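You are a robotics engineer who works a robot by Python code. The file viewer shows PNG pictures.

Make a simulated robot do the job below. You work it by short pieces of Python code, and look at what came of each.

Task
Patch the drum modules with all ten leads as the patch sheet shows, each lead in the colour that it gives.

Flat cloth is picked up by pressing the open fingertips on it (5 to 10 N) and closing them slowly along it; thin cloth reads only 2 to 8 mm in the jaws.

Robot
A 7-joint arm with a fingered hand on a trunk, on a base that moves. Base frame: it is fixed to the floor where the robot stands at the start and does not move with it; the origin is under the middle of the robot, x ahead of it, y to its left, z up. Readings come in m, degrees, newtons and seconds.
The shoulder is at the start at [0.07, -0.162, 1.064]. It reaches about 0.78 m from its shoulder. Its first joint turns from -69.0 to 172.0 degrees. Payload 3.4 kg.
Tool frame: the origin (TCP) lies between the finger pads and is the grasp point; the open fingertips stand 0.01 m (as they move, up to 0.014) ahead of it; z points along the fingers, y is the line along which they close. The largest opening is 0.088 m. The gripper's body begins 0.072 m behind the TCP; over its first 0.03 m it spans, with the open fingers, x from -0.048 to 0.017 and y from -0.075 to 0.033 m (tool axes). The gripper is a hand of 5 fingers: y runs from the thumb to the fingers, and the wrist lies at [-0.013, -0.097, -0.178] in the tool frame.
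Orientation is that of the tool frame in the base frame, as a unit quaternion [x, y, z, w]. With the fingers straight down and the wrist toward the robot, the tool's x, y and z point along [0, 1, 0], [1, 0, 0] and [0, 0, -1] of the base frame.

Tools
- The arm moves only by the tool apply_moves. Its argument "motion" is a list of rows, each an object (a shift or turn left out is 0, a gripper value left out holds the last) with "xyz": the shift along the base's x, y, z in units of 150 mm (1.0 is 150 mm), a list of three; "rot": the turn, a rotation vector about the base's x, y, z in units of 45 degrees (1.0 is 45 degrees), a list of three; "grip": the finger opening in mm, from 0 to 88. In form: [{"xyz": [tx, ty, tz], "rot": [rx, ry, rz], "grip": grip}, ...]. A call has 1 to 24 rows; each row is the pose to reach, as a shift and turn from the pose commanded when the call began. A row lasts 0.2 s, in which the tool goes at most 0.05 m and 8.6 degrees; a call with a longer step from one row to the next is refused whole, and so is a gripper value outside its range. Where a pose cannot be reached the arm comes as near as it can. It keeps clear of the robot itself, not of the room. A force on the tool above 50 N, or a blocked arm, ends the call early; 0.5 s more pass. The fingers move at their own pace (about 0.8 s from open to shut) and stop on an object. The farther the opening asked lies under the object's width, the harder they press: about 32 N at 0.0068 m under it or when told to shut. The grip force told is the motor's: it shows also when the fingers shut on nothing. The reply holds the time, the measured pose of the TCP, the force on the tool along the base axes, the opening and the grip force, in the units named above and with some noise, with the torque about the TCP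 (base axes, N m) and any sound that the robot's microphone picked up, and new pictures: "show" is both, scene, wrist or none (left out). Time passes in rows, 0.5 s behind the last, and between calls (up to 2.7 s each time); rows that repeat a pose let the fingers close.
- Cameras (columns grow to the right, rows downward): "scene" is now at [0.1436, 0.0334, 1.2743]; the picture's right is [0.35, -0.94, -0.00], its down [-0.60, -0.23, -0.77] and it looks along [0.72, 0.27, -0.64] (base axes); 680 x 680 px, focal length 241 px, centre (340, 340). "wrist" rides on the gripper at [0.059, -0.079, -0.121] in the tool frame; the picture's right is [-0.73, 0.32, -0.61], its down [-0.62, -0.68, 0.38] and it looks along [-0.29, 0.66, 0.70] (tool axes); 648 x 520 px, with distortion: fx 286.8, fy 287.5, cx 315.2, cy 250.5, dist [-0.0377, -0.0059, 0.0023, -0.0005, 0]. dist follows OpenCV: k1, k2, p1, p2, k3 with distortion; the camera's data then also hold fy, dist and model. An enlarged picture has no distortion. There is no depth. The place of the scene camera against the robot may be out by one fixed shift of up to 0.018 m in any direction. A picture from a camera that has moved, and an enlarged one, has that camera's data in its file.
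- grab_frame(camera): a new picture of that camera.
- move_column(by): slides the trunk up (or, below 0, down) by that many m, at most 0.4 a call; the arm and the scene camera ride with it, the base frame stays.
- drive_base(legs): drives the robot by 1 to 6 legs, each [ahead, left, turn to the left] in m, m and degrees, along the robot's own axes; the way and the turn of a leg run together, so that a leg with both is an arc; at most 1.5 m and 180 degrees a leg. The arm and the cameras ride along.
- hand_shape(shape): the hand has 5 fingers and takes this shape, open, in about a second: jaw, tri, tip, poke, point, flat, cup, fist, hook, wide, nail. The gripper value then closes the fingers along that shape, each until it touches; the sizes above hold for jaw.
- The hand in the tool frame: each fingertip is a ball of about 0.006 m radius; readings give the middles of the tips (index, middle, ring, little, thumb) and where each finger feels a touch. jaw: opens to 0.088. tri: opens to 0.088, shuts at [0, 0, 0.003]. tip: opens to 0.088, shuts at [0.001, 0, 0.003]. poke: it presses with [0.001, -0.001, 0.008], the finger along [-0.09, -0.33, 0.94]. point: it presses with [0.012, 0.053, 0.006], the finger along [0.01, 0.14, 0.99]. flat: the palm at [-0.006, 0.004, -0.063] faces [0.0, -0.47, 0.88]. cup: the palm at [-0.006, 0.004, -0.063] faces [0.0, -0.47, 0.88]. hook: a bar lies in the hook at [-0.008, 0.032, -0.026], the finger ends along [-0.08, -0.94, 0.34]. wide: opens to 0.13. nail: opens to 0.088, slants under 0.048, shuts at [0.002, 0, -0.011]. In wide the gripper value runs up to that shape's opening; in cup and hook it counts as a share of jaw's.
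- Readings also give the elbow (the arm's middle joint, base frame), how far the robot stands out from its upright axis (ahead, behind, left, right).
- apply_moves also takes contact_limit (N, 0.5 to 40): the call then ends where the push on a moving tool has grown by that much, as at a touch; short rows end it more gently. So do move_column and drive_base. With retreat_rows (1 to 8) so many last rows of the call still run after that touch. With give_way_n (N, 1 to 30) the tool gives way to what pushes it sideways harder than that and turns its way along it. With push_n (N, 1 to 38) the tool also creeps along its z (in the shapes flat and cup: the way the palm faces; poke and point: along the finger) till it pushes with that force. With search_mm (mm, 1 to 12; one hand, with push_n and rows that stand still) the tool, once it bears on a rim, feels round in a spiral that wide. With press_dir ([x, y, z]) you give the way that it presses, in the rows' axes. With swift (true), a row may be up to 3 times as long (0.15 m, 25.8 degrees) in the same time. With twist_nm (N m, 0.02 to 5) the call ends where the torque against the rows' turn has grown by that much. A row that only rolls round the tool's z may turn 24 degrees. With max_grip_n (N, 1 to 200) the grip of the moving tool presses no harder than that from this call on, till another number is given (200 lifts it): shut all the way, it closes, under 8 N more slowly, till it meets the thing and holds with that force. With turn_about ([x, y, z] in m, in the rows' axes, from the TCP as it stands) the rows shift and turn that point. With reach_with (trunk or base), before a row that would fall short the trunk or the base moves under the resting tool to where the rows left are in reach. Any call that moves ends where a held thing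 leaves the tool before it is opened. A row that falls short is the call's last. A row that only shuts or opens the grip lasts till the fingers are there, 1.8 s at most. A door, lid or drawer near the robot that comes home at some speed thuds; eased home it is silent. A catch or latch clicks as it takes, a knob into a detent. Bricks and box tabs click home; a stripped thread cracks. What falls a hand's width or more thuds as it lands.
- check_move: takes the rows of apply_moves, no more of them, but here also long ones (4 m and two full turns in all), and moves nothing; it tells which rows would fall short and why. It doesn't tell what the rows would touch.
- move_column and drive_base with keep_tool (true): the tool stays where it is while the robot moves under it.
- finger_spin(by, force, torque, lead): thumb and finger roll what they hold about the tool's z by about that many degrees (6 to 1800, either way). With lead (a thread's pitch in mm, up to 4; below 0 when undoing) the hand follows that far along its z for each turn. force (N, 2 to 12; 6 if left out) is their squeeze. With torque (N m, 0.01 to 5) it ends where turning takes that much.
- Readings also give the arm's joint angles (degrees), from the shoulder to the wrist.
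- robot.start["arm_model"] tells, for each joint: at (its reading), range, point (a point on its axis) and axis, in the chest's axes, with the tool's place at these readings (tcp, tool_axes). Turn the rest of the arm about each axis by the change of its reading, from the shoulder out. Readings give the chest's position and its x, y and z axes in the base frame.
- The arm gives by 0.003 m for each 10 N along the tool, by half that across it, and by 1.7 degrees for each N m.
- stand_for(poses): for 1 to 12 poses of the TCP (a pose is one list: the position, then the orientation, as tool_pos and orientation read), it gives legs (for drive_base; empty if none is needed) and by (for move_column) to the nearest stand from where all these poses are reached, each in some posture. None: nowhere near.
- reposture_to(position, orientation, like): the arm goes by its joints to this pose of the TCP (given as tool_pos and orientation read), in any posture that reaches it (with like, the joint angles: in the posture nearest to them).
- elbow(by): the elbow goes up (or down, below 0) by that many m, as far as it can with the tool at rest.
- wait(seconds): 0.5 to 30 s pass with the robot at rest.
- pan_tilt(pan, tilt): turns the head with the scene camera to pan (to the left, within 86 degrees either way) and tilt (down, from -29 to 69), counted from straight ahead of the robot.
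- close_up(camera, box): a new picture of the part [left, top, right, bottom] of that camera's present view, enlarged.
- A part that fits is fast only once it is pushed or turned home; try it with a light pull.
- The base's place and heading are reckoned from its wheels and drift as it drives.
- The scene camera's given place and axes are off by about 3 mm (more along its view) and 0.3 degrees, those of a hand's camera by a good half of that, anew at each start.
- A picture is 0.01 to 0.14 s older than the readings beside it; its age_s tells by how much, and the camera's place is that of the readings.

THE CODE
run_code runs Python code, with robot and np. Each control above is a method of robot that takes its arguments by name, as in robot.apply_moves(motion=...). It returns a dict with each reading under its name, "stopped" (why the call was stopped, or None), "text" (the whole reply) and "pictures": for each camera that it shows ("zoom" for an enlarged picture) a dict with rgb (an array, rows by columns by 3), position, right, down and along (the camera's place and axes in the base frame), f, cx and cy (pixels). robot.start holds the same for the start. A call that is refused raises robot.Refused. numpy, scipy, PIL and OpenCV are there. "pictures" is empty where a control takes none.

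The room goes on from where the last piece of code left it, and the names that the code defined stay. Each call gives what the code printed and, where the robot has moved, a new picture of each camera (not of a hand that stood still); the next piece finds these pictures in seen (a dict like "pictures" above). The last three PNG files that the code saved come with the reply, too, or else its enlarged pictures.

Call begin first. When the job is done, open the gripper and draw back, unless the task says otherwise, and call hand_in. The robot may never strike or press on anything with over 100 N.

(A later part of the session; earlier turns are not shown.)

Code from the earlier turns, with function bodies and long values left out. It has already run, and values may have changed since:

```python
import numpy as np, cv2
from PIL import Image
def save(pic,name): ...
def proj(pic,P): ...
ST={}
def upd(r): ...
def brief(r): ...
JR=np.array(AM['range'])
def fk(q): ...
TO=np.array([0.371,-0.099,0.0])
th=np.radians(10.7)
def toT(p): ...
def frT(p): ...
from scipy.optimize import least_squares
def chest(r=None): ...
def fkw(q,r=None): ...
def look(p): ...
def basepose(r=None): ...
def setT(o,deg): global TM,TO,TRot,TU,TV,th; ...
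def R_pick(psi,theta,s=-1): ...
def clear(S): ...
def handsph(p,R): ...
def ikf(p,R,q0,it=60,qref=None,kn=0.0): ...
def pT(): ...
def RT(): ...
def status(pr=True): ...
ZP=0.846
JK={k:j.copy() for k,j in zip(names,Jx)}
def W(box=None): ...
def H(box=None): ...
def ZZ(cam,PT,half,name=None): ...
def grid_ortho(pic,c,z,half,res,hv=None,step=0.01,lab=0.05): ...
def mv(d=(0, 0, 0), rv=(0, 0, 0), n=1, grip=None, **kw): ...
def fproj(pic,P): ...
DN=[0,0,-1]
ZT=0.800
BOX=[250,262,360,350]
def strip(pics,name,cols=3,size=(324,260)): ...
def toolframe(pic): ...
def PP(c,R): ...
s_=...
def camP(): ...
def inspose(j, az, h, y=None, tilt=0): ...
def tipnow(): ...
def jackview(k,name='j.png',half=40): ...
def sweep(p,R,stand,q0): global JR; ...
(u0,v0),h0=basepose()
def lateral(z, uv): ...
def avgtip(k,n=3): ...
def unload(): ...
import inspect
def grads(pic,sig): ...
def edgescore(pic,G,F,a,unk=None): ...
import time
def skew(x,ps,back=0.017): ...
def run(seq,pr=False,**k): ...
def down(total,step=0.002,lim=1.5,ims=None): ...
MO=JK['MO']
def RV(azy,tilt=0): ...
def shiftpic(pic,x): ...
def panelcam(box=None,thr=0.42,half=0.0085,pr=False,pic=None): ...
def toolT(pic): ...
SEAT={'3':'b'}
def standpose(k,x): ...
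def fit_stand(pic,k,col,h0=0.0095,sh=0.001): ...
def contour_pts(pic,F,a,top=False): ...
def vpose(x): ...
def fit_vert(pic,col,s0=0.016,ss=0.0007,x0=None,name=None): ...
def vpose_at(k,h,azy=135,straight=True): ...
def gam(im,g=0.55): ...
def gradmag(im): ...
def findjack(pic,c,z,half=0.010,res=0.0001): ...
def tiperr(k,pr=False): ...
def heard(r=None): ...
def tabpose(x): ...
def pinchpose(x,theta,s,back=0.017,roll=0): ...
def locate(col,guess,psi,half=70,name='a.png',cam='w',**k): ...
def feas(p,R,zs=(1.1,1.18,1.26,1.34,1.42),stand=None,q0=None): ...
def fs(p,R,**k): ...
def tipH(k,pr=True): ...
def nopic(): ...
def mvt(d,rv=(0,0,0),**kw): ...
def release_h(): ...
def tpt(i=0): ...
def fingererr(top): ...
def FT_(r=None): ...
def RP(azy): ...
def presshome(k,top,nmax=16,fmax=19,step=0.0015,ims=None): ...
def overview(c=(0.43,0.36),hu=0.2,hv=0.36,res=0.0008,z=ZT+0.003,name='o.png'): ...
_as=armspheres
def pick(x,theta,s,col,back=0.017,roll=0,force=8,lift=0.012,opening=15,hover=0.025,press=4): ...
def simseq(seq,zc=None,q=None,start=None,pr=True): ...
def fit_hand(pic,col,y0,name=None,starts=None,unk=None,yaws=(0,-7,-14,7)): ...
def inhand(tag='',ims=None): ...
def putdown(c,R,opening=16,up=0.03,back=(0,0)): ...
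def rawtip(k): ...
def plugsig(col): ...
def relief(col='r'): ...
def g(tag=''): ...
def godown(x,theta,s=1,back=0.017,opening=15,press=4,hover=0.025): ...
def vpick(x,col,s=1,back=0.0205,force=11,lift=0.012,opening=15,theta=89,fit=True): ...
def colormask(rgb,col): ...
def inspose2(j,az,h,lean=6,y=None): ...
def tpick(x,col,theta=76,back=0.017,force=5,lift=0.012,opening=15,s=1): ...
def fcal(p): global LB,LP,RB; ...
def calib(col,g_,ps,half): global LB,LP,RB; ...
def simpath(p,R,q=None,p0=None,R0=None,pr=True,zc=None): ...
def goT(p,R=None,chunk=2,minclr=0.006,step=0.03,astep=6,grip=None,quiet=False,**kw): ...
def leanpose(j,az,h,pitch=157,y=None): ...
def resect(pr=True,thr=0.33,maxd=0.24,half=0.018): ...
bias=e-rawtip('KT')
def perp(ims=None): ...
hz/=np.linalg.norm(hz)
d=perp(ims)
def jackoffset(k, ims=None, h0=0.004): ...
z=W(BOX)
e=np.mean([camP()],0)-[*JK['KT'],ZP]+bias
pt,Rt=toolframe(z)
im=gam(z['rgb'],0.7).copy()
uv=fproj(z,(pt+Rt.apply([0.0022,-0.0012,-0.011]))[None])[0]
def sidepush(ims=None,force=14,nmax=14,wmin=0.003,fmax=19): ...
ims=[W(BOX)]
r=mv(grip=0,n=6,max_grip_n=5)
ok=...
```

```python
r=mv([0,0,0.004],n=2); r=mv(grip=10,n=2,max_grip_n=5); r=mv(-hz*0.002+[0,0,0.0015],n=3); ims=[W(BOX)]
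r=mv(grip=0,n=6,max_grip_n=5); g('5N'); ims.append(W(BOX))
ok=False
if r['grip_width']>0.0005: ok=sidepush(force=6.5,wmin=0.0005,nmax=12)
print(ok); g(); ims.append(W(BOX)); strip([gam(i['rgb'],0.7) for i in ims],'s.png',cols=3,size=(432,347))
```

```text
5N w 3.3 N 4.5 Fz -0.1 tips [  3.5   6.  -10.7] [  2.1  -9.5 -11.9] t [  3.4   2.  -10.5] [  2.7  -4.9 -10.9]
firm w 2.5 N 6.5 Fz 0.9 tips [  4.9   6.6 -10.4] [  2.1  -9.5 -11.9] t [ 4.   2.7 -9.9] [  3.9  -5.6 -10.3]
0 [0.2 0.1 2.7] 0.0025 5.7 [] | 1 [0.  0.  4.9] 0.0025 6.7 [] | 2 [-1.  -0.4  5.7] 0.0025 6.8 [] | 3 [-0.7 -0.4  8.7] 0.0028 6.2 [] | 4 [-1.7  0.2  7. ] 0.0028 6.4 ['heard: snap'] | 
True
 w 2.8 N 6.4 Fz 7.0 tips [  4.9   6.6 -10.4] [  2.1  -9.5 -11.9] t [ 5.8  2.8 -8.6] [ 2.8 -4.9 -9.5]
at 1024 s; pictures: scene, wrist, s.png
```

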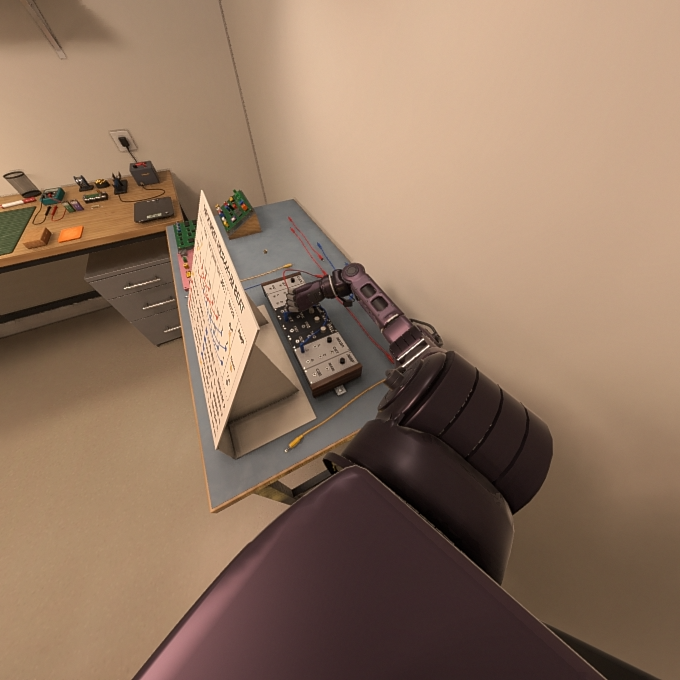

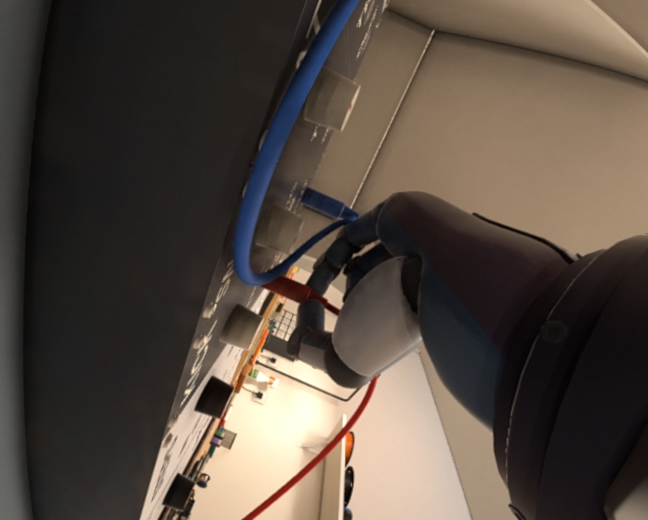

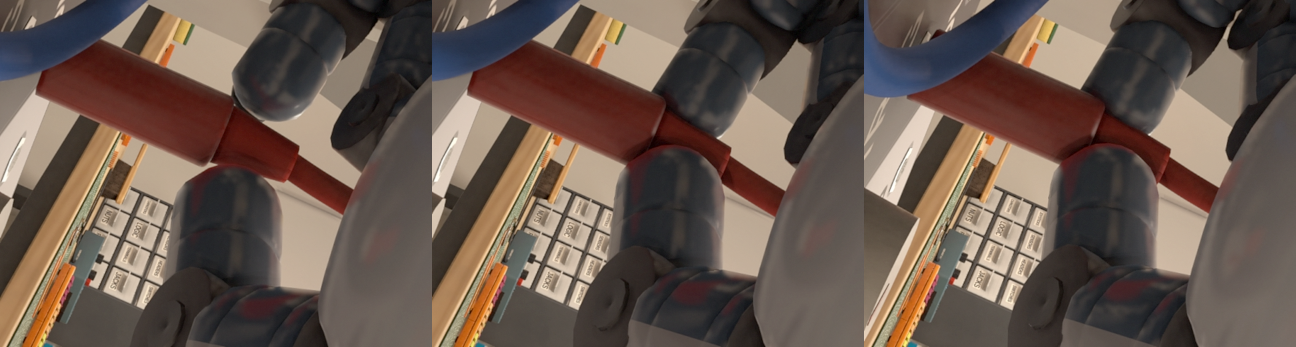

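```python
SEAT['KT']='r'
unload(); r=mv(grip=16,n=2,max_grip_n=5); r=mv(-hz*0.018+[0,0,0.012],n=4); r=mv(-hz*0.015+[0,0,0.03],n=3)
run([PP([0.37,0.33,0.95],R_pick(-90,135,1)),PP([0.43,0.40,0.93],R_pick(-140,110,1))])
w=W(); Image.fromarray(grid_ortho(w,[0.46,0.48],ZT+0.004,0.13,0.0005,0.16,step=0.05)).save('o.png')
h=ZZ('h',[0.42,0.45,0.82],60,'a.png')
```

```text
unloaded [-0.1, -1.0, 0.5]
TCP [0.4319 0.4042 0.9198] elbow [0.47   0.0642 0.9748] J [ 20.  44.  18.  90.  42. -81. -38.] 
   arm {'wall': 0.077, 'table': 0.107, 'case': 0.089, 'sheet': 0.129, 'lamp': 0.464} hand {'wall': 0.112, 'table': 0.123, 'case': 0.08, 'sheet': 0.172, 'lamp': 0.553}
at 1044 s; pictures: scene, wrist, o.png, a.png
```

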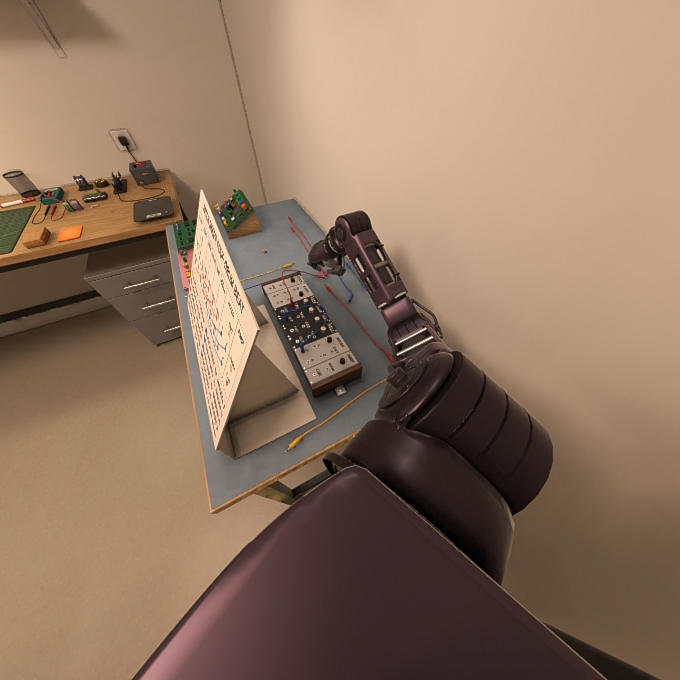

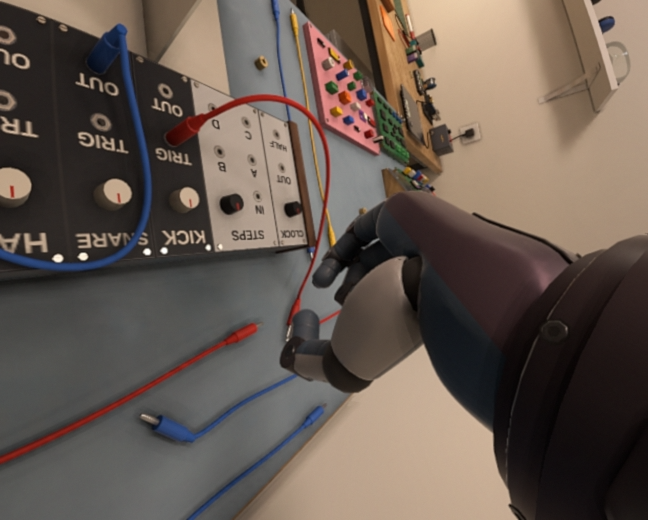

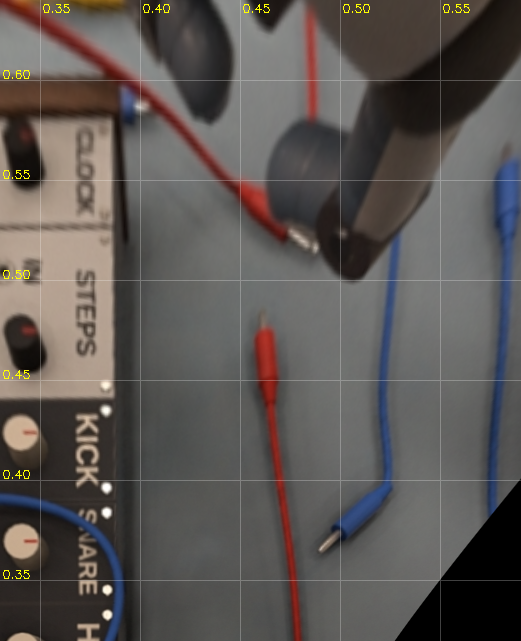

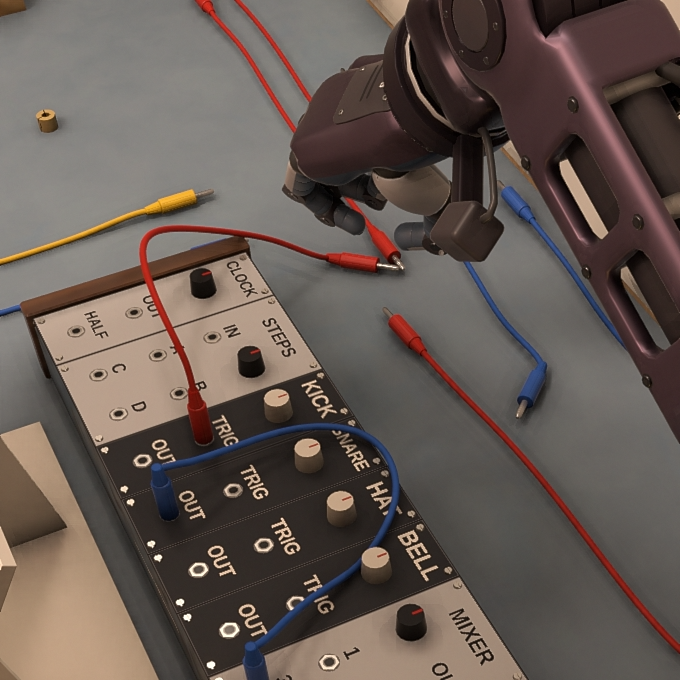

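```python
r=mv([0,-0.0,-0.0],n=1)
a=ZZ('h',[0.455,0.535,0.81],14); b=ZZ('w',[0.45,0.54,0.815],54); c_=ZZ('h',[0.51,0.385,0.805],14)
Image.fromarray(np.hstack([cv2.resize(gam(a['rgb'],0.8),(420,420)),cv2.resize(gam(b['rgb'],0.7),(523,420)),cv2.resize(gam(c_['rgb'],0.8),(420,420))])).save('a.png')
```

```text
at 1044 s; pictures: scene, wrist, a.png
```

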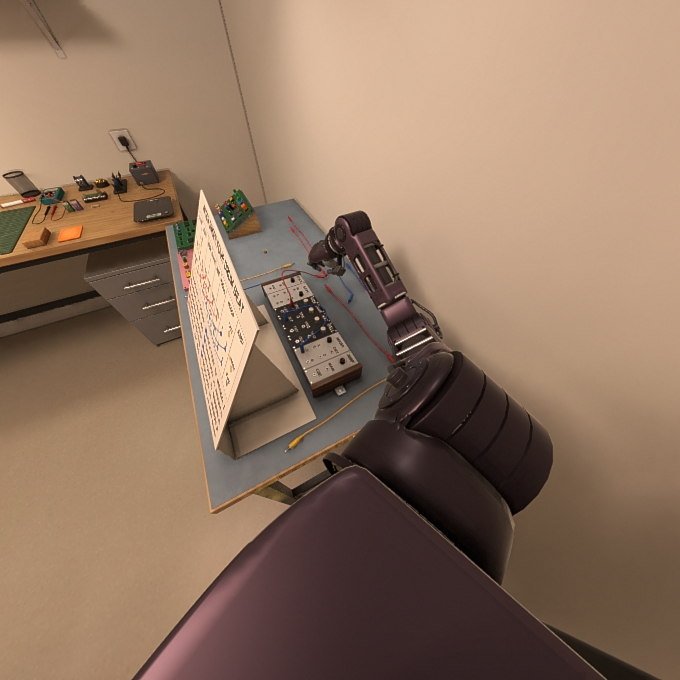

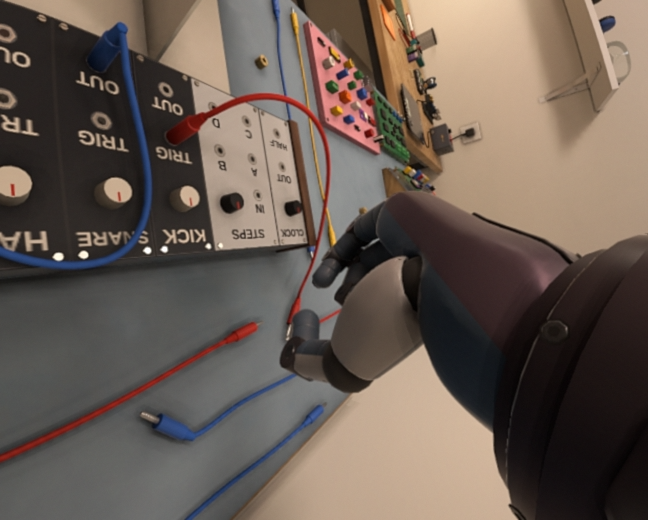

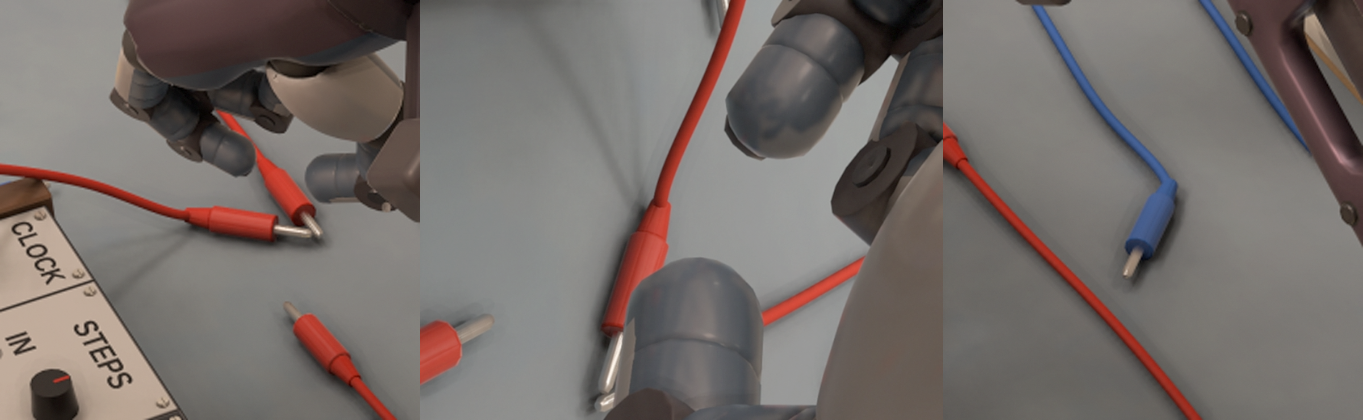

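```python
ZS=ZT
x,qv=locate('r',[0.474,0.521],-35,half=20,cam='h',name=None)
def vposeh(x,psh,back=0.014,theta=90):
    a=np.array([np.cos(np.radians(x[2])),np.sin(np.radians(x[2]))]); c=np.array(x[:2])-back*a
    return PP([c[0],c[1],ZS+0.006],R_pick(psh,theta,1))
Q1=np.array([20,35,0,60,20,-65,20.])
for psh in (145,160,175):
    for th_ in (80,90,100):
        print(psh,th_,fs(*vposeh(x,psh,theta=th_),zs=(1.0,1.06,1.12,1.18),q0=Q1))
for psh in (75,90,110): print('stage',psh,fs(*PP([0.447,0.25,0.806],R_pick(psh,90,1)),zs=(1.12,1.2,1.28,1.36),q0=np.array([0,25,-20,80,-20,-65,60.])))
nopic()
```

```text
plug [  0.4739   0.5209 -40.499 ] fit 0.88 186
145 80    27    20   --    -- 
145 90   --    --    --    -- 
145 100   --    --    --    -- 
160 80    21   --    --    -- 
160 90    16   --    --    -- 
160 100   --    --    --    -- 
175 80   --    --    --    -- 
175 90   --    --    --    -- 
175 100    16   --    --    -- 
stage 75   -23   -13    -6     9
stage 90   -18   -10    -1    13
stage 110   -15    -2     9    20
at 1044 s; pictures: n.png
```

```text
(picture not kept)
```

```python
for psh,th_ in ((155,68),(150,62),(155,74)):
    p,R=vposeh(x,psh,back=0.019,theta=th_); print(psh,th_,fs(p,R,zs=(1.06,1.1,1.14,1.18),q0=Q1))
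p,R=vposeh(x,155,back=0.019,theta=68)
for zc in (1.09,1.13):
    seq=[PP([0.44,0.46,0.90],R_pick(-175,95,1)),('z',zc),(p+[0,-0.01,0.06],R),(p,R)]
    print(zc,simseq(seq))
nopic()
```

```text
155 68    10   --    --    -- 
150 62    26   --    --    -- 
155 74   --    --    --    -- 
[0.443 0.461 0.889] [ 37.  37.  15.  66.  21. -75. -11.] err 0.0000 arm {} hand {}
z 1.09 [ 44.  50.  -2.  70.  35. -81.   0.] err 0.0000 {'case': 0.056}
[0.458 0.525 0.855] [ 55.  43.   5.  40.  29. -62.  19.] err 0.0000 arm {} hand {}
[0.458 0.535 0.795] [ 69.  41.  -7.   6.  40. -41.   5.] err 0.0044 arm {} hand {'table': -0.001}
1.09 False
[0.443 0.461 0.889] [ 37.  37.  15.  66.  21. -75. -11.] err 0.0000 arm {} hand {}
z 1.13 [ 40.  39.  14.  68.  22. -81. -10.] err 0.0000 {'case': 0.056}
[0.458 0.525 0.855] [ 55.  37.  22.  34.  16. -57.  10.] err 0.0000 arm {'case': 0.059} hand {}
[0.458 0.535 0.795] [ 52.  40.  -3.  26.  39. -44.  15.] err 0.0216 arm {} hand {'table': -0.001}
1.13 False
at 1044 s; pictures: n.png
```

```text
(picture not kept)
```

```python
ST['y']=np.array([-80,0,0.018,-0.003,-0.001])
Q0_=np.array([0,25,20,80,60,-65,-90.])
poses={'p17':(pinchpose([0.447,0.16,-100],77,1),Q0_),'p27':(pinchpose([0.447,0.26,-100],77,1),Q0_),'far':(vposeh(x,150,0.019,80),Q1),
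 'fix':(leanpose(MO,108,-0.005),Q0_),'vMO':(([*MO,0.875],RV(135)),Q0_),'hC':(leanpose(JK['C'],123,-0.005),Q0_),'hCO':(leanpose(JK['COUT'],123,-0.005),Q0_),'hBT':(leanpose(JK['BT'],122,-0.005),Q0_),'rot':(PP([0.447,0.28,0.806],R_pick(90,90,1)),np.array([0,25,-20,80,-20,-65,60.]))}
def armspheres(pts): return _as(pts)[:-2]
t0=time.time(); ZZS=(1.1,1.18,1.26,1.34,1.42)
try:
    for stand in [(0.19,-0.248,113.5),(0.25,-0.235,135),(0.28,-0.235,150),(0.22,-0.235,150)]:
        row=[]
        for k,((p,R),q0) in poses.items():
            o=feas(p,R,zs=ZZS,stand=stand,q0=q0); b=max([(x_[0],z_) for x_,z_ in zip(o,ZZS) if x_ is not None],default=(-99,0))
            row.append(f'{k}:{b[0]:.0f}@{b[1]}')
        print(stand,' '.join(row),round(time.time()-t0))
finally: armspheres=_as
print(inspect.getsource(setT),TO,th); nopic()
```

```text
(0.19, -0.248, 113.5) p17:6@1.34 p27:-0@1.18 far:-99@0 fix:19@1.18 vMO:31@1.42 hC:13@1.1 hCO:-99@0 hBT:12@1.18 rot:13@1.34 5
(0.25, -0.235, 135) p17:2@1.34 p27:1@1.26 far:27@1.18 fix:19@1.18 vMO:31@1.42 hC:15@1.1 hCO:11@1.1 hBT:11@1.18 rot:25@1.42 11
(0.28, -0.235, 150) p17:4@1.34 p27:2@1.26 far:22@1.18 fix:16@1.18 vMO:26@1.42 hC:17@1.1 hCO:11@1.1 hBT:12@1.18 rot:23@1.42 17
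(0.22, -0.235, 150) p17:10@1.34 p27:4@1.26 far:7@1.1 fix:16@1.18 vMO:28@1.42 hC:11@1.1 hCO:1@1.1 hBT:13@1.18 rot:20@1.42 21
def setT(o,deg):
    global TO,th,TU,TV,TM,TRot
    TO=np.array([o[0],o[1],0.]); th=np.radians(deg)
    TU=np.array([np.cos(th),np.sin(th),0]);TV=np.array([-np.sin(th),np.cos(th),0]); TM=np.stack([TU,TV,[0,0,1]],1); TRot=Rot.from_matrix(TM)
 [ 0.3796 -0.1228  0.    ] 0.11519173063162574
at 1044 s; pictures: n.png
```

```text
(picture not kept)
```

```python
run([PP([0.42,0.33,0.98],R_pick(-130,110,1)),('z',1.33),PP([0.38,0.25,1.0],R_pick(-130,110,1))])
print(basepose())
r=upd(robot.drive_base(legs=[[0,0,24]],keep_tool=True)); print(r['stopped'],basepose()); status()
(u0,v0),h0=basepose(); d=np.array([0.25-u0,-0.237-v0]); c_,s_=np.cos(np.radians(h0)),np.sin(np.radians(h0))
if not r['stopped']:
    r=upd(robot.drive_base(legs=[[float(c_*d[0]+s_*d[1]),float(-s_*d[0]+c_*d[1]),0]],keep_tool=True,contact_limit=10)); print(r['stopped'],basepose()); status()
print([l for l in r['text'].split('\n') if 'lean' in l or 'bump' in l]); h=look(frT([0.4,0.35,0.82]))
```

```text
[0.423 0.335 0.97 ] [  2.  57.  25. 107.  62. -81. -31.] err 0.0000 arm {'wall': 0.006} hand {}
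z 1.33 [ -5.  43.  19.  95.  53. -61. -45.] err 0.0000 {'wall': 0.01}
Traceback (most recent call last):
  File "code198", line 1, in <module>
    run([PP([0.42,0.33,0.98],R_pick(-130,110,1)),('z',1.33),PP([0.38,0.25,1.0],R_pick(-130,110,1))])
    ~~~^^^^^^^^^^^^^^^^^^^^^^^^^^^^^^^^^^^^^^^^^^^^^^^^^^^^^^^^^^^^^^^^^^^^^^^^^^^^^^^^^^^^^^^^^^^^^
  File "code112", line 24, in run
    if not simseq(seq,pr=pr): raise RuntimeError('path check failed')
                              ^^^^^^^^^^^^^^^^^^^^^^^^^^^^^^^^^^^^^^^
RuntimeError: path check failed
at 1044 s; pictures: none, as the robot has not moved
```

```python
run([PP([0.42,0.38,0.94],R_pick(-135,115,1)),('z',1.34),PP([0.38,0.26,0.99],R_pick(-130,112,1))])
print(basepose())
r=upd(robot.drive_base(legs=[[0,0,24]],keep_tool=True)); print(r['stopped'],basepose()); status()
(u0,v0),h0=basepose(); d=np.array([0.25-u0,-0.237-v0]); c_,s_=np.cos(np.radians(h0)),np.sin(np.radians(h0))
if not r['stopped']:
    r=upd(robot.drive_base(legs=[[float(c_*d[0]+s_*d[1]),float(-s_*d[0]+c_*d[1]),0]],keep_tool=True,contact_limit=10)); print(r['stopped'],basepose()); status()
print([l for l in r['text'].split('\n') if 'lean' in l or 'bump' in l]); h=look(frT([0.4,0.35,0.82]))
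```

```text
TCP [0.4209 0.3854 0.9284] elbow [0.4453 0.0073 1.0861] J [  7.  33.  17.  80.  39. -54. -53.] 
   arm {'wall': 0.102, 'table': 0.218, 'case': 0.19, 'sheet': 0.146, 'lamp': 0.303} hand {'wall': 0.125, 'table': 0.131, 'case': 0.085, 'sheet': 0.158, 'lamp': 0.55}
TCP [0.3828 0.2654 0.9813] elbow [ 0.4299 -0.0859  1.0563] J [ -8.  21.  32. 116.  38. -76. -51.] 
   arm {'wall': 0.117, 'table': 0.202, 'case': 0.213, 'sheet': 0.159, 'lamp': 0.299} hand {'wall': 0.147, 'table': 0.184, 'case': 0.138, 'sheet': 0.121, 'lamp': 0.494}
(array([ 0.1897, -0.2478]), np.float64(113.5))
None (array([ 0.189 , -0.2418]), np.float64(136.6))
TCP [0.3913 0.2631 0.9811] elbow [ 0.4195 -0.0961  1.0794] J [-30.  15.  64. 116.  51. -71. -55.] 
   arm {'wall': 0.127, 'table': 0.227, 'case': 0.228, 'sheet': 0.138, 'lamp': 0.294} hand {'wall': 0.139, 'table': 0.184, 'case': 0.138, 'sheet': 0.13, 'lamp': 0.494}
None (array([ 0.2483, -0.2407]), np.float64(136.5))
TCP [0.3918 0.2635 0.9809] elbow [ 0.456  -0.089   1.0632] J [-26.  12.  56. 124.  40. -74. -47.] 
   arm {'wall': 0.091, 'table': 0.21, 'case': 0.22, 'sheet': 0.163, 'lamp': 0.29} hand {'wall': 0.139, 'table': 0.184, 'case': 0.138, 'sheet': 0.131, 'lamp': 0.494}
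[]
at 1059 s; pictures: scene, wrist
```

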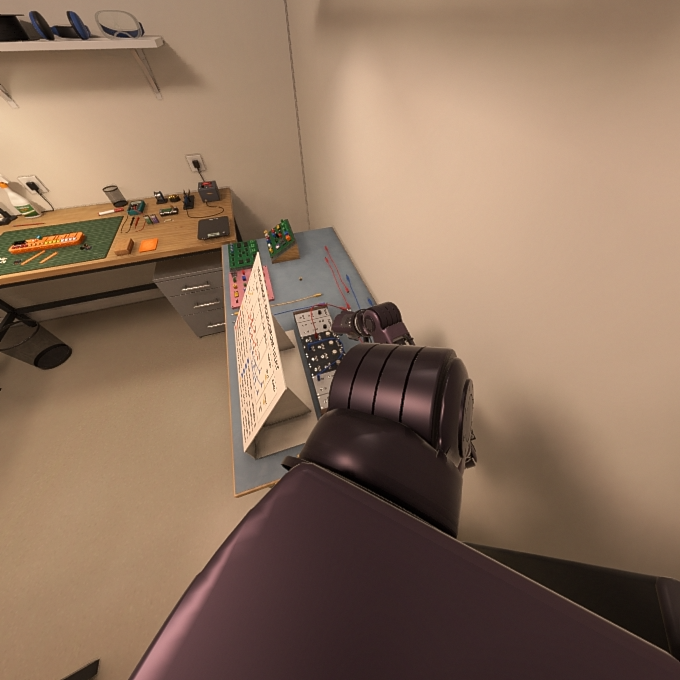

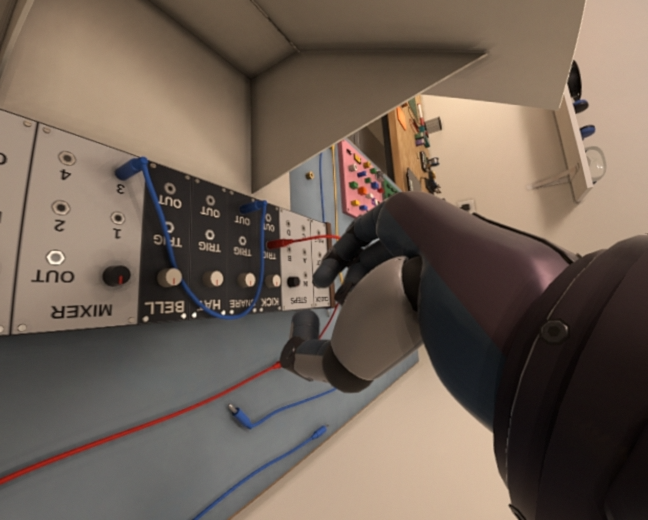

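```python
def jackobs(half=0.016,maxd=0.3,thr=0.55):
    w=W(); out=[]
    for k in JK:
        if k in SEAT: continue
        P_=frT([*JK[k],ZP]); V=P_-w['position']
        if V@w['along']<0.03 or np.linalg.norm(V)>maxd or -V[2]/np.linalg.norm(V)<0.45: continue
        u,v=proj(w,P_)[0]
        if not(30<u<420 and 30<v<490): continue
        u=np.clip(u,54,594); v=np.clip(v,43,477); z=W([round(u-54),round(v-43),round(u+54),round(v+43)]); o=findjack(z,JK[k],ZP,half=half)
        if o[0]>thr: out.append((k,o[2]))
    return out
def rereg(obs):
    A=np.array([JK[k] for k,_ in obs]); B=np.array([b for _,b in obs]); c=A.mean(0)
    def f(x):
        Rm=np.array([[np.cos(x[2]),-np.sin(x[2])],[np.sin(x[2]),np.cos(x[2])]]); return (((A-c)@Rm.T+c+x[:2]-B)/0.0007).ravel()
    s=least_squares(f,np.zeros(3),loss='soft_l1',x_scale=0.001); x_=s.x; print('n',len(A),'shift',(x_[:2]*1000).round(1),'deg',np.degrees(x_[2]).round(2),'res',np.abs(s.fun).max().round(1))
    Rm=np.array([[np.cos(x_[2]),-np.sin(x_[2])],[np.sin(x_[2]),np.cos(x_[2])]]); o=frT([*(-Rm@c+c+x_[:2]),0]); setT(o[:2],np.degrees(th+x_[2]))
obs=jackobs(); print([(k,((b-JK[k])*1000).round(1).tolist()) for k,b in obs])
run([PP([0.385,0.36,0.975],R_pick(-135,100,1)),PP([0.375,0.46,0.975],R_pick(-140,100,1))]); o2=jackobs(); print([(k,((b-JK[k])*1000).round(1).tolist()) for k,b in o2]); nopic()
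```

```text
[('HT', [8.0, -1.7]), ('HO', [8.0, -1.2]), ('BT', [7.4, -1.7]), ('BO', [7.3, -1.0]), ('1', [6.7, -1.9]), ('2', [6.1, -1.8]), ('4', [6.0, -1.3]), ('MO', [6.1, -2.2])]
TCP [0.3765 0.4634 0.9643] elbow [0.4349 0.1137 1.1241] J [  4.  42.  36.  69.  45. -64. -40.] 
   arm {'wall': 0.112, 'table': 0.256, 'case': 0.213, 'sheet': 0.118, 'lamp': 0.289} hand {'wall': 0.145, 'table': 0.168, 'case': 0.122, 'sheet': 0.124, 'lamp': 0.503}
[('A', [10.2, -1.3]), ('C', [10.2, -0.8]), ('B', [10.2, -1.3]), ('D', [10.2, -0.8]), ('KO', [10.0, -0.8])]
at 1063 s; pictures: scene, wrist, n.png
```

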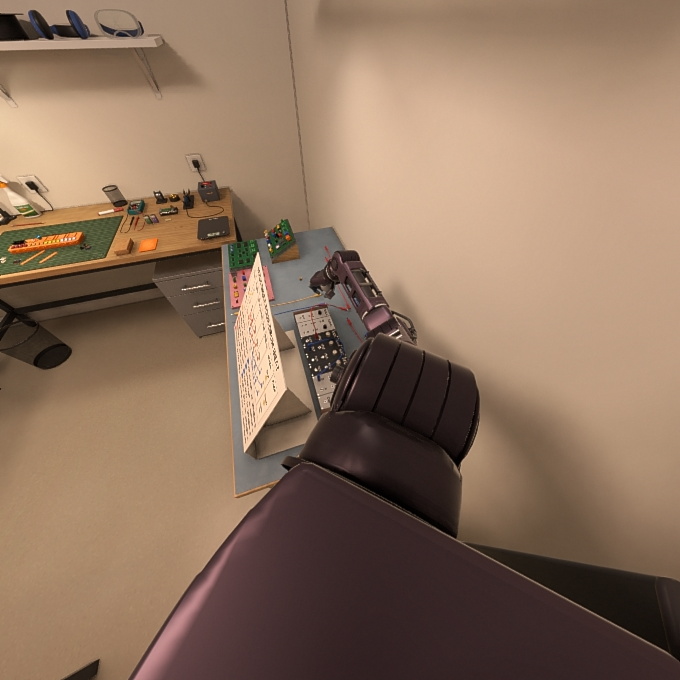

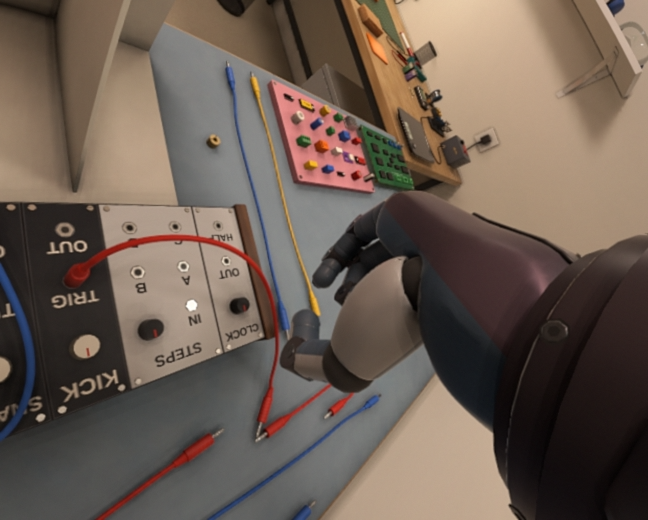

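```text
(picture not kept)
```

```python
rereg(obs+o2); print(basepose(),[(k,((b-JK[k])*1000).round(1).tolist()) for k,b in jackobs()])
x,qv=locate('r',[0.474,0.521],-40,half=54,search=0.004)
for psh,th_ in ((152,85),(152,75)):
  p,R=vposeh(x,psh,back=0.018,theta=th_)
  for zc in (1.12,1.17):
    seq=[PP([0.43,0.47,0.92],R_pick(-175,92,1)),('z',zc),(p+[0,-0.005,0.06],R),(p-[0,0,0.004],R)]
    print(psh,th_,zc,simseq(seq,pr=False),ST['qsim'].round())
```

```text
n 13 shift [ 8.2 -1.4] deg -0.96 res 0.9
(array([ 0.2491, -0.2403]), np.float64(137.45961326300946)) [('HALF', [0.3, 0.1]), ('COUT', [0.3, 0.2]), ('IN', [0.2, 0.5]), ('A', [0.4, 0.3]), ('C', [0.4, 0.1]), ('B', [0.5, 0.3]), ('D', [0.5, 0.3]), ('KO', [0.6, 0.3])]
plug [  0.475    0.5237 -40.3254] fit 0.95 196
152 85 1.12 True [ 19.  56.  22.  46.  22. -59.  34.]
152 85 1.17 True [ 32.  46.  46.  33.  -4. -50.  18.]
152 75 1.12 True [ 16.  52.  36.  48.  25. -57.  29.]
152 75 1.17 True [ 24.  48.  43.  35.  16. -47.  19.]
at 1063 s; pictures: a.png
```

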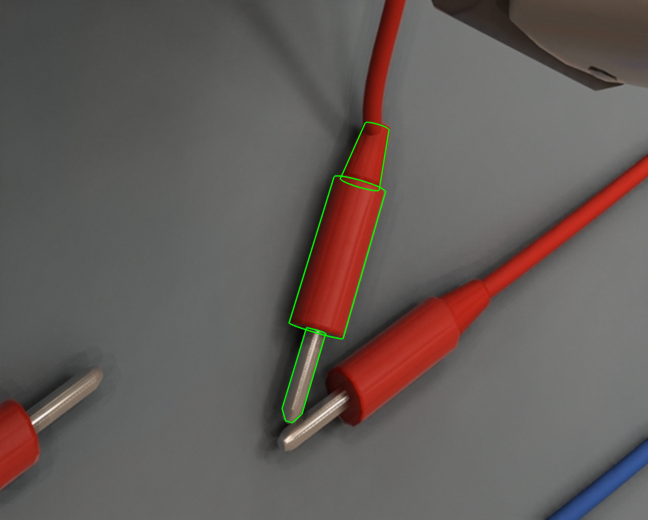

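```python
def grab(x,psh,theta=87,back=0.014,force=8,lift=0.015,opening=16):
    a=np.array([np.cos(np.radians(x[2])),np.sin(np.radians(x[2]))]); c=np.array(x[:2])-back*a; ah=np.array([np.cos(np.radians(psh)),np.sin(np.radians(psh))])
    sg=1 if a@ah>0 else -1
    pp,Rp=godown(np.r_[c+back*ah,psh],theta,1,back=back,opening=opening); ims=[W(BOX)]
    r=mv(grip=0,n=6,max_grip_n=5,push_n=4,press_dir=DN)
    if force>5: r=mv(grip=0,n=5,max_grip_n=force,push_n=3,press_dir=DN)
    r=mv([0,0,lift],n=2); g('lift'); ims.append(W([230,250,410,394])); strip(ims,'pick.png',cols=2)
    ST['y']=np.array([-theta if sg>0 else 180-theta,0,back,-sg*0.0027,-0.001])
    if r['stopped'] or r['grip_width']<0.001: raise RuntimeError('lost')
p,R=vposeh(x,155,back=0.018,theta=85)
run([PP([0.43,0.47,0.92],R_pick(-175,92,1)),('z',1.15),(p+[0,-0.005,0.06],R)])
grab(x,155,85,back=0.018)
for zc in (1.28,1.34):
    seq=[PP([0.455,0.50,0.85],R_pick(155,85,1)),PP([0.45,0.42,0.85],R_pick(140,88,1)),('z',zc),PP([0.447,0.33,0.85],R_pick(110,90,1)),PP([0.447,0.27,0.83],R_pick(80,90,1)),PP([0.447,0.27,0.806],R_pick(80,90,1))]
    print(zc,simseq(seq,pr=False),ST['qsim'].round())
```

```text
TCP [0.4332 0.4703 0.9113] elbow [0.473  0.1324 0.9848] J [ -1.  54.  45.  82.  36. -81.   4.] 
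   arm {'wall': 0.074, 'table': 0.117, 'case': 0.09, 'sheet': 0.096, 'lamp': 0.474} hand {'wall': 0.121, 'table': 0.115, 'case': 0.076, 'sheet': 0.144, 'lamp': 0.556}
TCP [0.4647 0.5313 0.8545] elbow [0.4172 0.1719 0.9935] J [ 21.  52.  37.  54.  13. -68.  23.] 
   arm {'wall': 0.125, 'table': 0.126, 'case': 0.081, 'sheet': 0.079, 'lamp': 0.473} hand {'wall': 0.091, 'table': 0.059, 'case': 0.054, 'sheet': 0.151, 'lamp': 0.614}
TCP [0.4609 0.5344 0.8201] elbow [0.4085 0.1736 0.9906] J [ 23.  50.  35.  46.  12. -61.  22.] 
   arm {'wall': 0.13, 'table': 0.123, 'case': 0.077, 'sheet': 0.075, 'lamp': 0.473} hand {'wall': 0.095, 'table': 0.024, 'case': 0.044, 'sheet': 0.148, 'lamp': 0.649}
down: err mm [ 1.  -0.1  0.4] F [-1.3, 0.7, 4.1]
lift w 5.4 N 8.5 Fz -0.5 tips [  2.5   6.8 -10.6] [  1.2 -10.4 -12. ] t [  3.2   4.3 -10.2] [  2.1  -5.4 -11.1]
z 1.28 [-15.  54.  10.  73.  20. -62.  83.] err 0.0000 {'wall': 0.018}
1.28 False [  3.  72. -49.  84.  57. -80. 165.]
z 1.34 [ -5.  49.   3.  58.  15. -52.  82.] err 0.0000 {'wall': 0.02}
1.34 False [  1.  59. -41.  68.  47. -79. 157.]
at 1083 s; pictures: scene, wrist, pick.png
```

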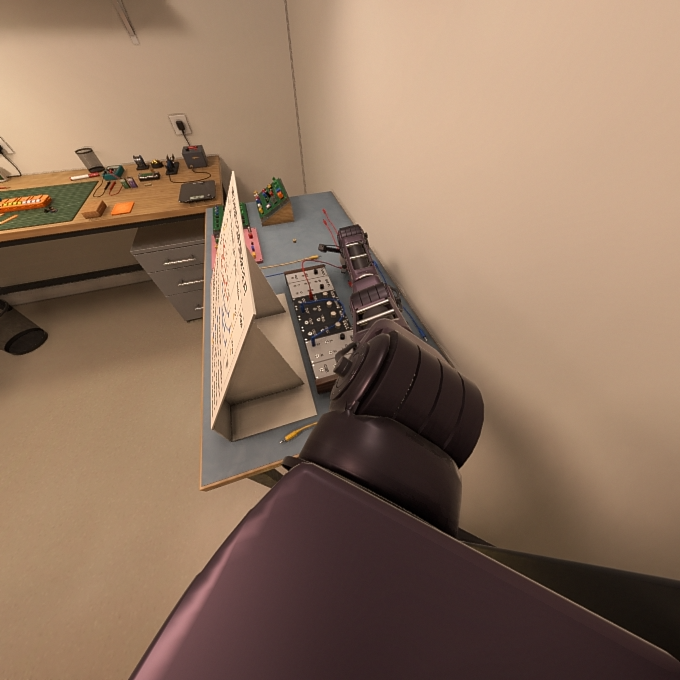

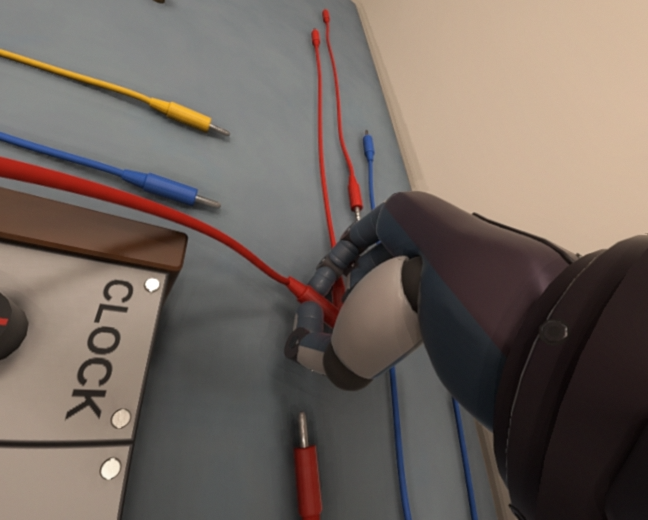

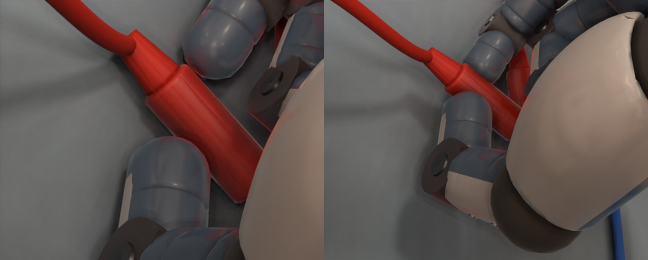

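```python
def plan(wps,extra=(),beam=4,pr=True):
    # choose trunk heights (and elbow drops) before each waypoint; extra = poses that must be reachable afterwards without a trunk move
    z0=ST['r']['chest position'][2]; states=[(0,np.array(ST['r']['joint angles']),z0,[],0.06,0)]; start=(pT(),RT())
    for i,wp in enumerate(wps):
        new=[]; tail=list(extra) if i==len(wps)-1 else []
        for sc_,q,zc,seq,mg,cost in states:
            for z in sorted({round(float(np.clip(zc+d,1.08,1.43)),2) if d else zc for d in (0,-0.07,0.07,-0.14,0.14)}):
                if z!=zc and abs(z-zc)<0.02: continue
                for pre in ([],[('e',-0.04)]):
                    s=pre+([('z',z)] if z!=zc else [])+[wp]
                    if not simseq(s+tail,zc=zc,q=q,start=start,pr=None): continue
                    m=min(mg,ST['marg']); q2=ST['qsim']; jm=np.min(np.minimum(q2-JR[:,0],JR[:,1]-q2)); c2=cost+0.004*(z!=zc)+0.001*bool(pre)
                    new.append((m+min(ST['marg'],0.08)*0.3+min(jm,15)*0.001-c2,q2,z,seq+s,m,c2)); break
        if not new: print('no plan at waypoint',i,ST['bad']); return None
        new.sort(key=lambda s:-s[0]); states=[]
        for s in new:
            if all(abs(s[2]-t[2])>0.03 for t in states): states.append(s)
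        states=states[:beam]; start=wp
    b=states[0]
    if pr: print('plan',[(s[0],s[1]) if isinstance(s[0],str) else '.' for s in b[3]],'margin',b[4],b[1].round())
    return b[3]
def route(wps,extra=(),**k):
    seq=plan(wps,extra)
    if seq is None: raise RuntimeError('no plan')
    run(seq,**k)
def trunk(z,keep=True):
    dz=z-ST['r']['chest position'][2]
    if abs(dz)<0.01: return
    if not simseq([('z',z)],pr=None):
        if ST['r']['joint angles'][5]>-78: upd(robot.elbow(by=-0.03))
        C,c=chest(); q=np.array(ST['r']['joint angles'])
        for t in np.linspace(0,1,6)[1:]:
            c2=c+[0,0,dz*t]; q,e,_=ikf(C.T@(ST['p']-c2),C.T@ST['R'].as_matrix(),q)
            cl=clear(armspheres(np.array([toT(x) for x in fk(q)[2]@C.T+c2]))); assert e<0.002 and min(cl.values())>0.02,(t,e,cl)
    r=upd(robot.move_column(by=float(dz),keep_tool=keep))
    if r['stopped'] or 'leant' in r['text']: brief(r); raise RuntimeError('column')
def status(pr=True):
    q=ST['r']['joint angles']; _,_,pts=fkw(q); pts=np.array([toT(x) for x in pts])
    a=clear(armspheres(pts)); h=clear(handsph(pT(),RT()))
    if pr: print('TCP',pT().round(3),'zc',round(ST['r']['chest position'][2],2),'J',np.round(q),'arm',{k:v for k,v in a.items() if v<0.05},'hand',{k:v for k,v in h.items() if v<0.02})
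    return a,h
t0=time.time()
wps=[PP([0.455,0.50,0.85],R_pick(155,85,1)),PP([0.45,0.42,0.85],R_pick(140,88,1)),PP([0.447,0.33,0.85],R_pick(110,90,1)),PP([0.447,0.27,0.83],R_pick(80,90,1))]
seq=plan(wps,[PP([0.447,0.27,0.806],R_pick(80,90,1))]); print(time.time()-t0)
run(seq,step=0.025); g(); save(W(),'w.png')
```

```text
plan ['.', ('z', 1.29), '.', ('z', 1.36), '.', ('z', 1.43), '.'] margin 0.044 [ 19.  24.  51.  16. -46. -58. 122.]
5.600734233856201
TCP [0.448 0.267 0.819] zc 1.43 J [ 12.  16.  52.  40. -40. -69. 112.] arm {'sheet': 0.046} hand {'case': 0.015}
 w 3.2 N 7.6 Fz -1.1 tips [  5.3   5.7 -10.6] [  3.   -9.4 -11.6] t [ 4.4  1.3 -8.4] [ 4.4 -5.7 -7.4]
at 1100 s; pictures: scene, wrist, w.png
```

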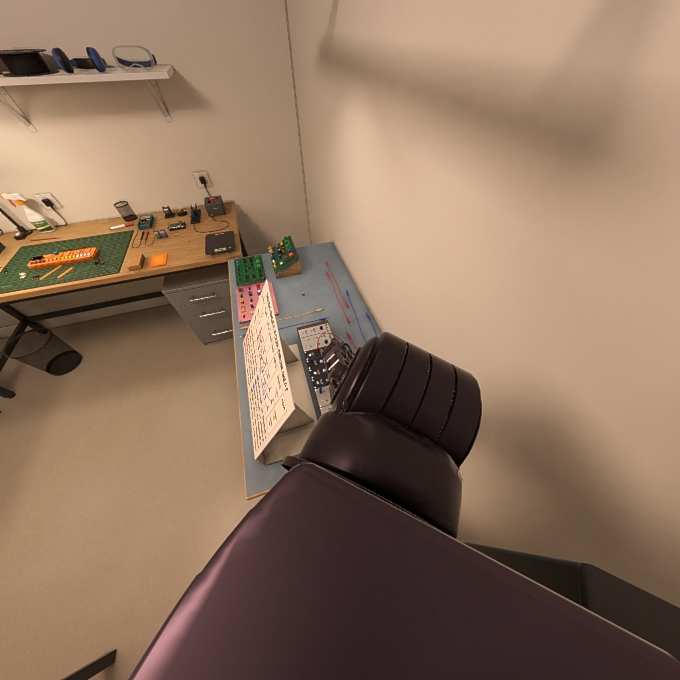

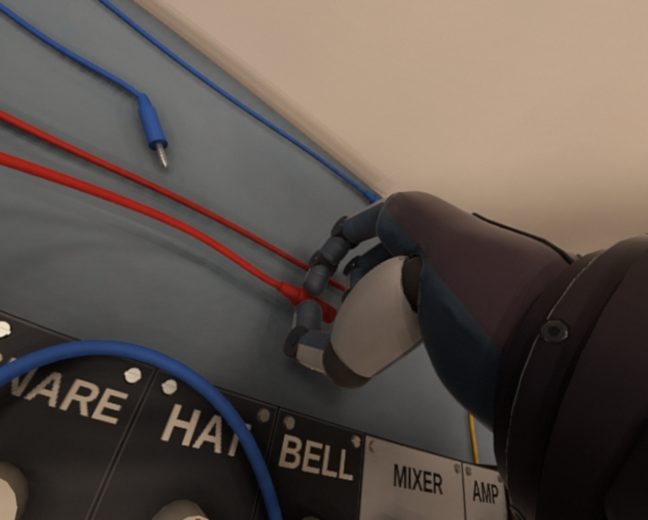

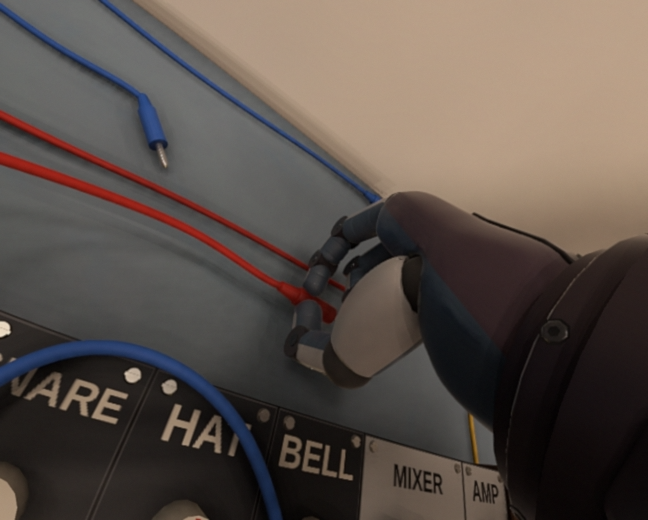

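```python
def setdown(opening=16,up=0.04):
    c=camP(); r=mv([0,0,ZS+0.0045-c[2]],n=8,contact_limit=1.5)
    r=mv(grip=opening,n=2,max_grip_n=5); r=mv([0,0,0.012],n=2); run([(pT()+[0,0,up],RT())]); 
setdown()
route([PP([0.435,0.27,0.90],R_pick(130,90,1)),PP([0.435,0.27,0.90],R_pick(-170,92,1)),PP([0.44,0.285,0.88],R_pick(-125,92,1))],[PP([0.447,0.27,0.806],R_pick(-105,78,1))])
x,qv=locate('r',[0.445,0.25],-100,half=60,search=0.012,dpsi=24)
```

```text
TCP [0.447 0.265 0.853] zc 1.43 J [  8.  12.  53.  58. -38. -78. 105.] arm {'sheet': 0.048} hand {}
plan ['.', '.', ('z', 1.29), '.'] margin 0.029 [-17.  42.  39.  47.  84. -81. -92.]
TCP [0.441 0.287 0.867] zc 1.29 J [-21.  24.  62.  90.  62. -80. -64.] arm {} hand {}
plug [  0.445    0.256  -88.8893] fit 0.92 191
at 1130 s; pictures: scene, wrist, a.png
```

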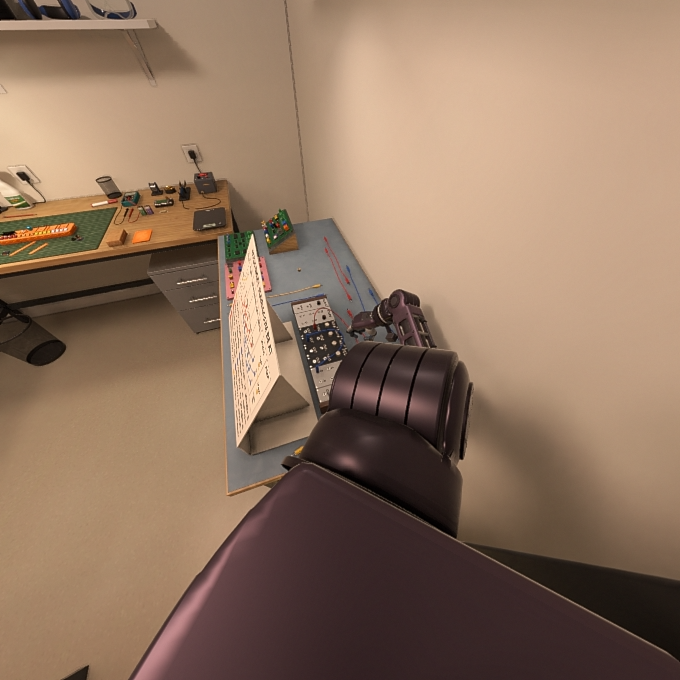

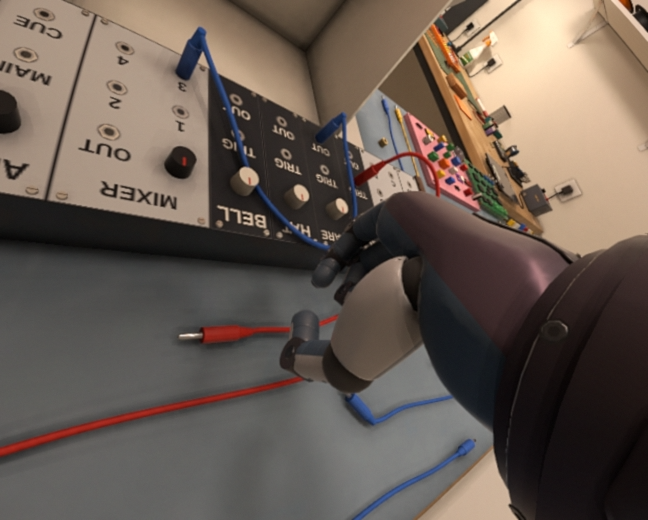

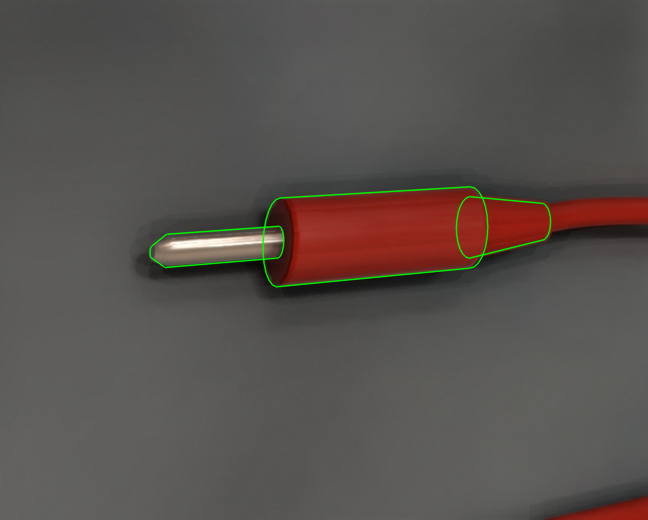

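```python
import inspect,time
save(W(),'w.png'); save(H(),'h.png')
```

```text
at 1130 s; pictures: w.png, h.png
```

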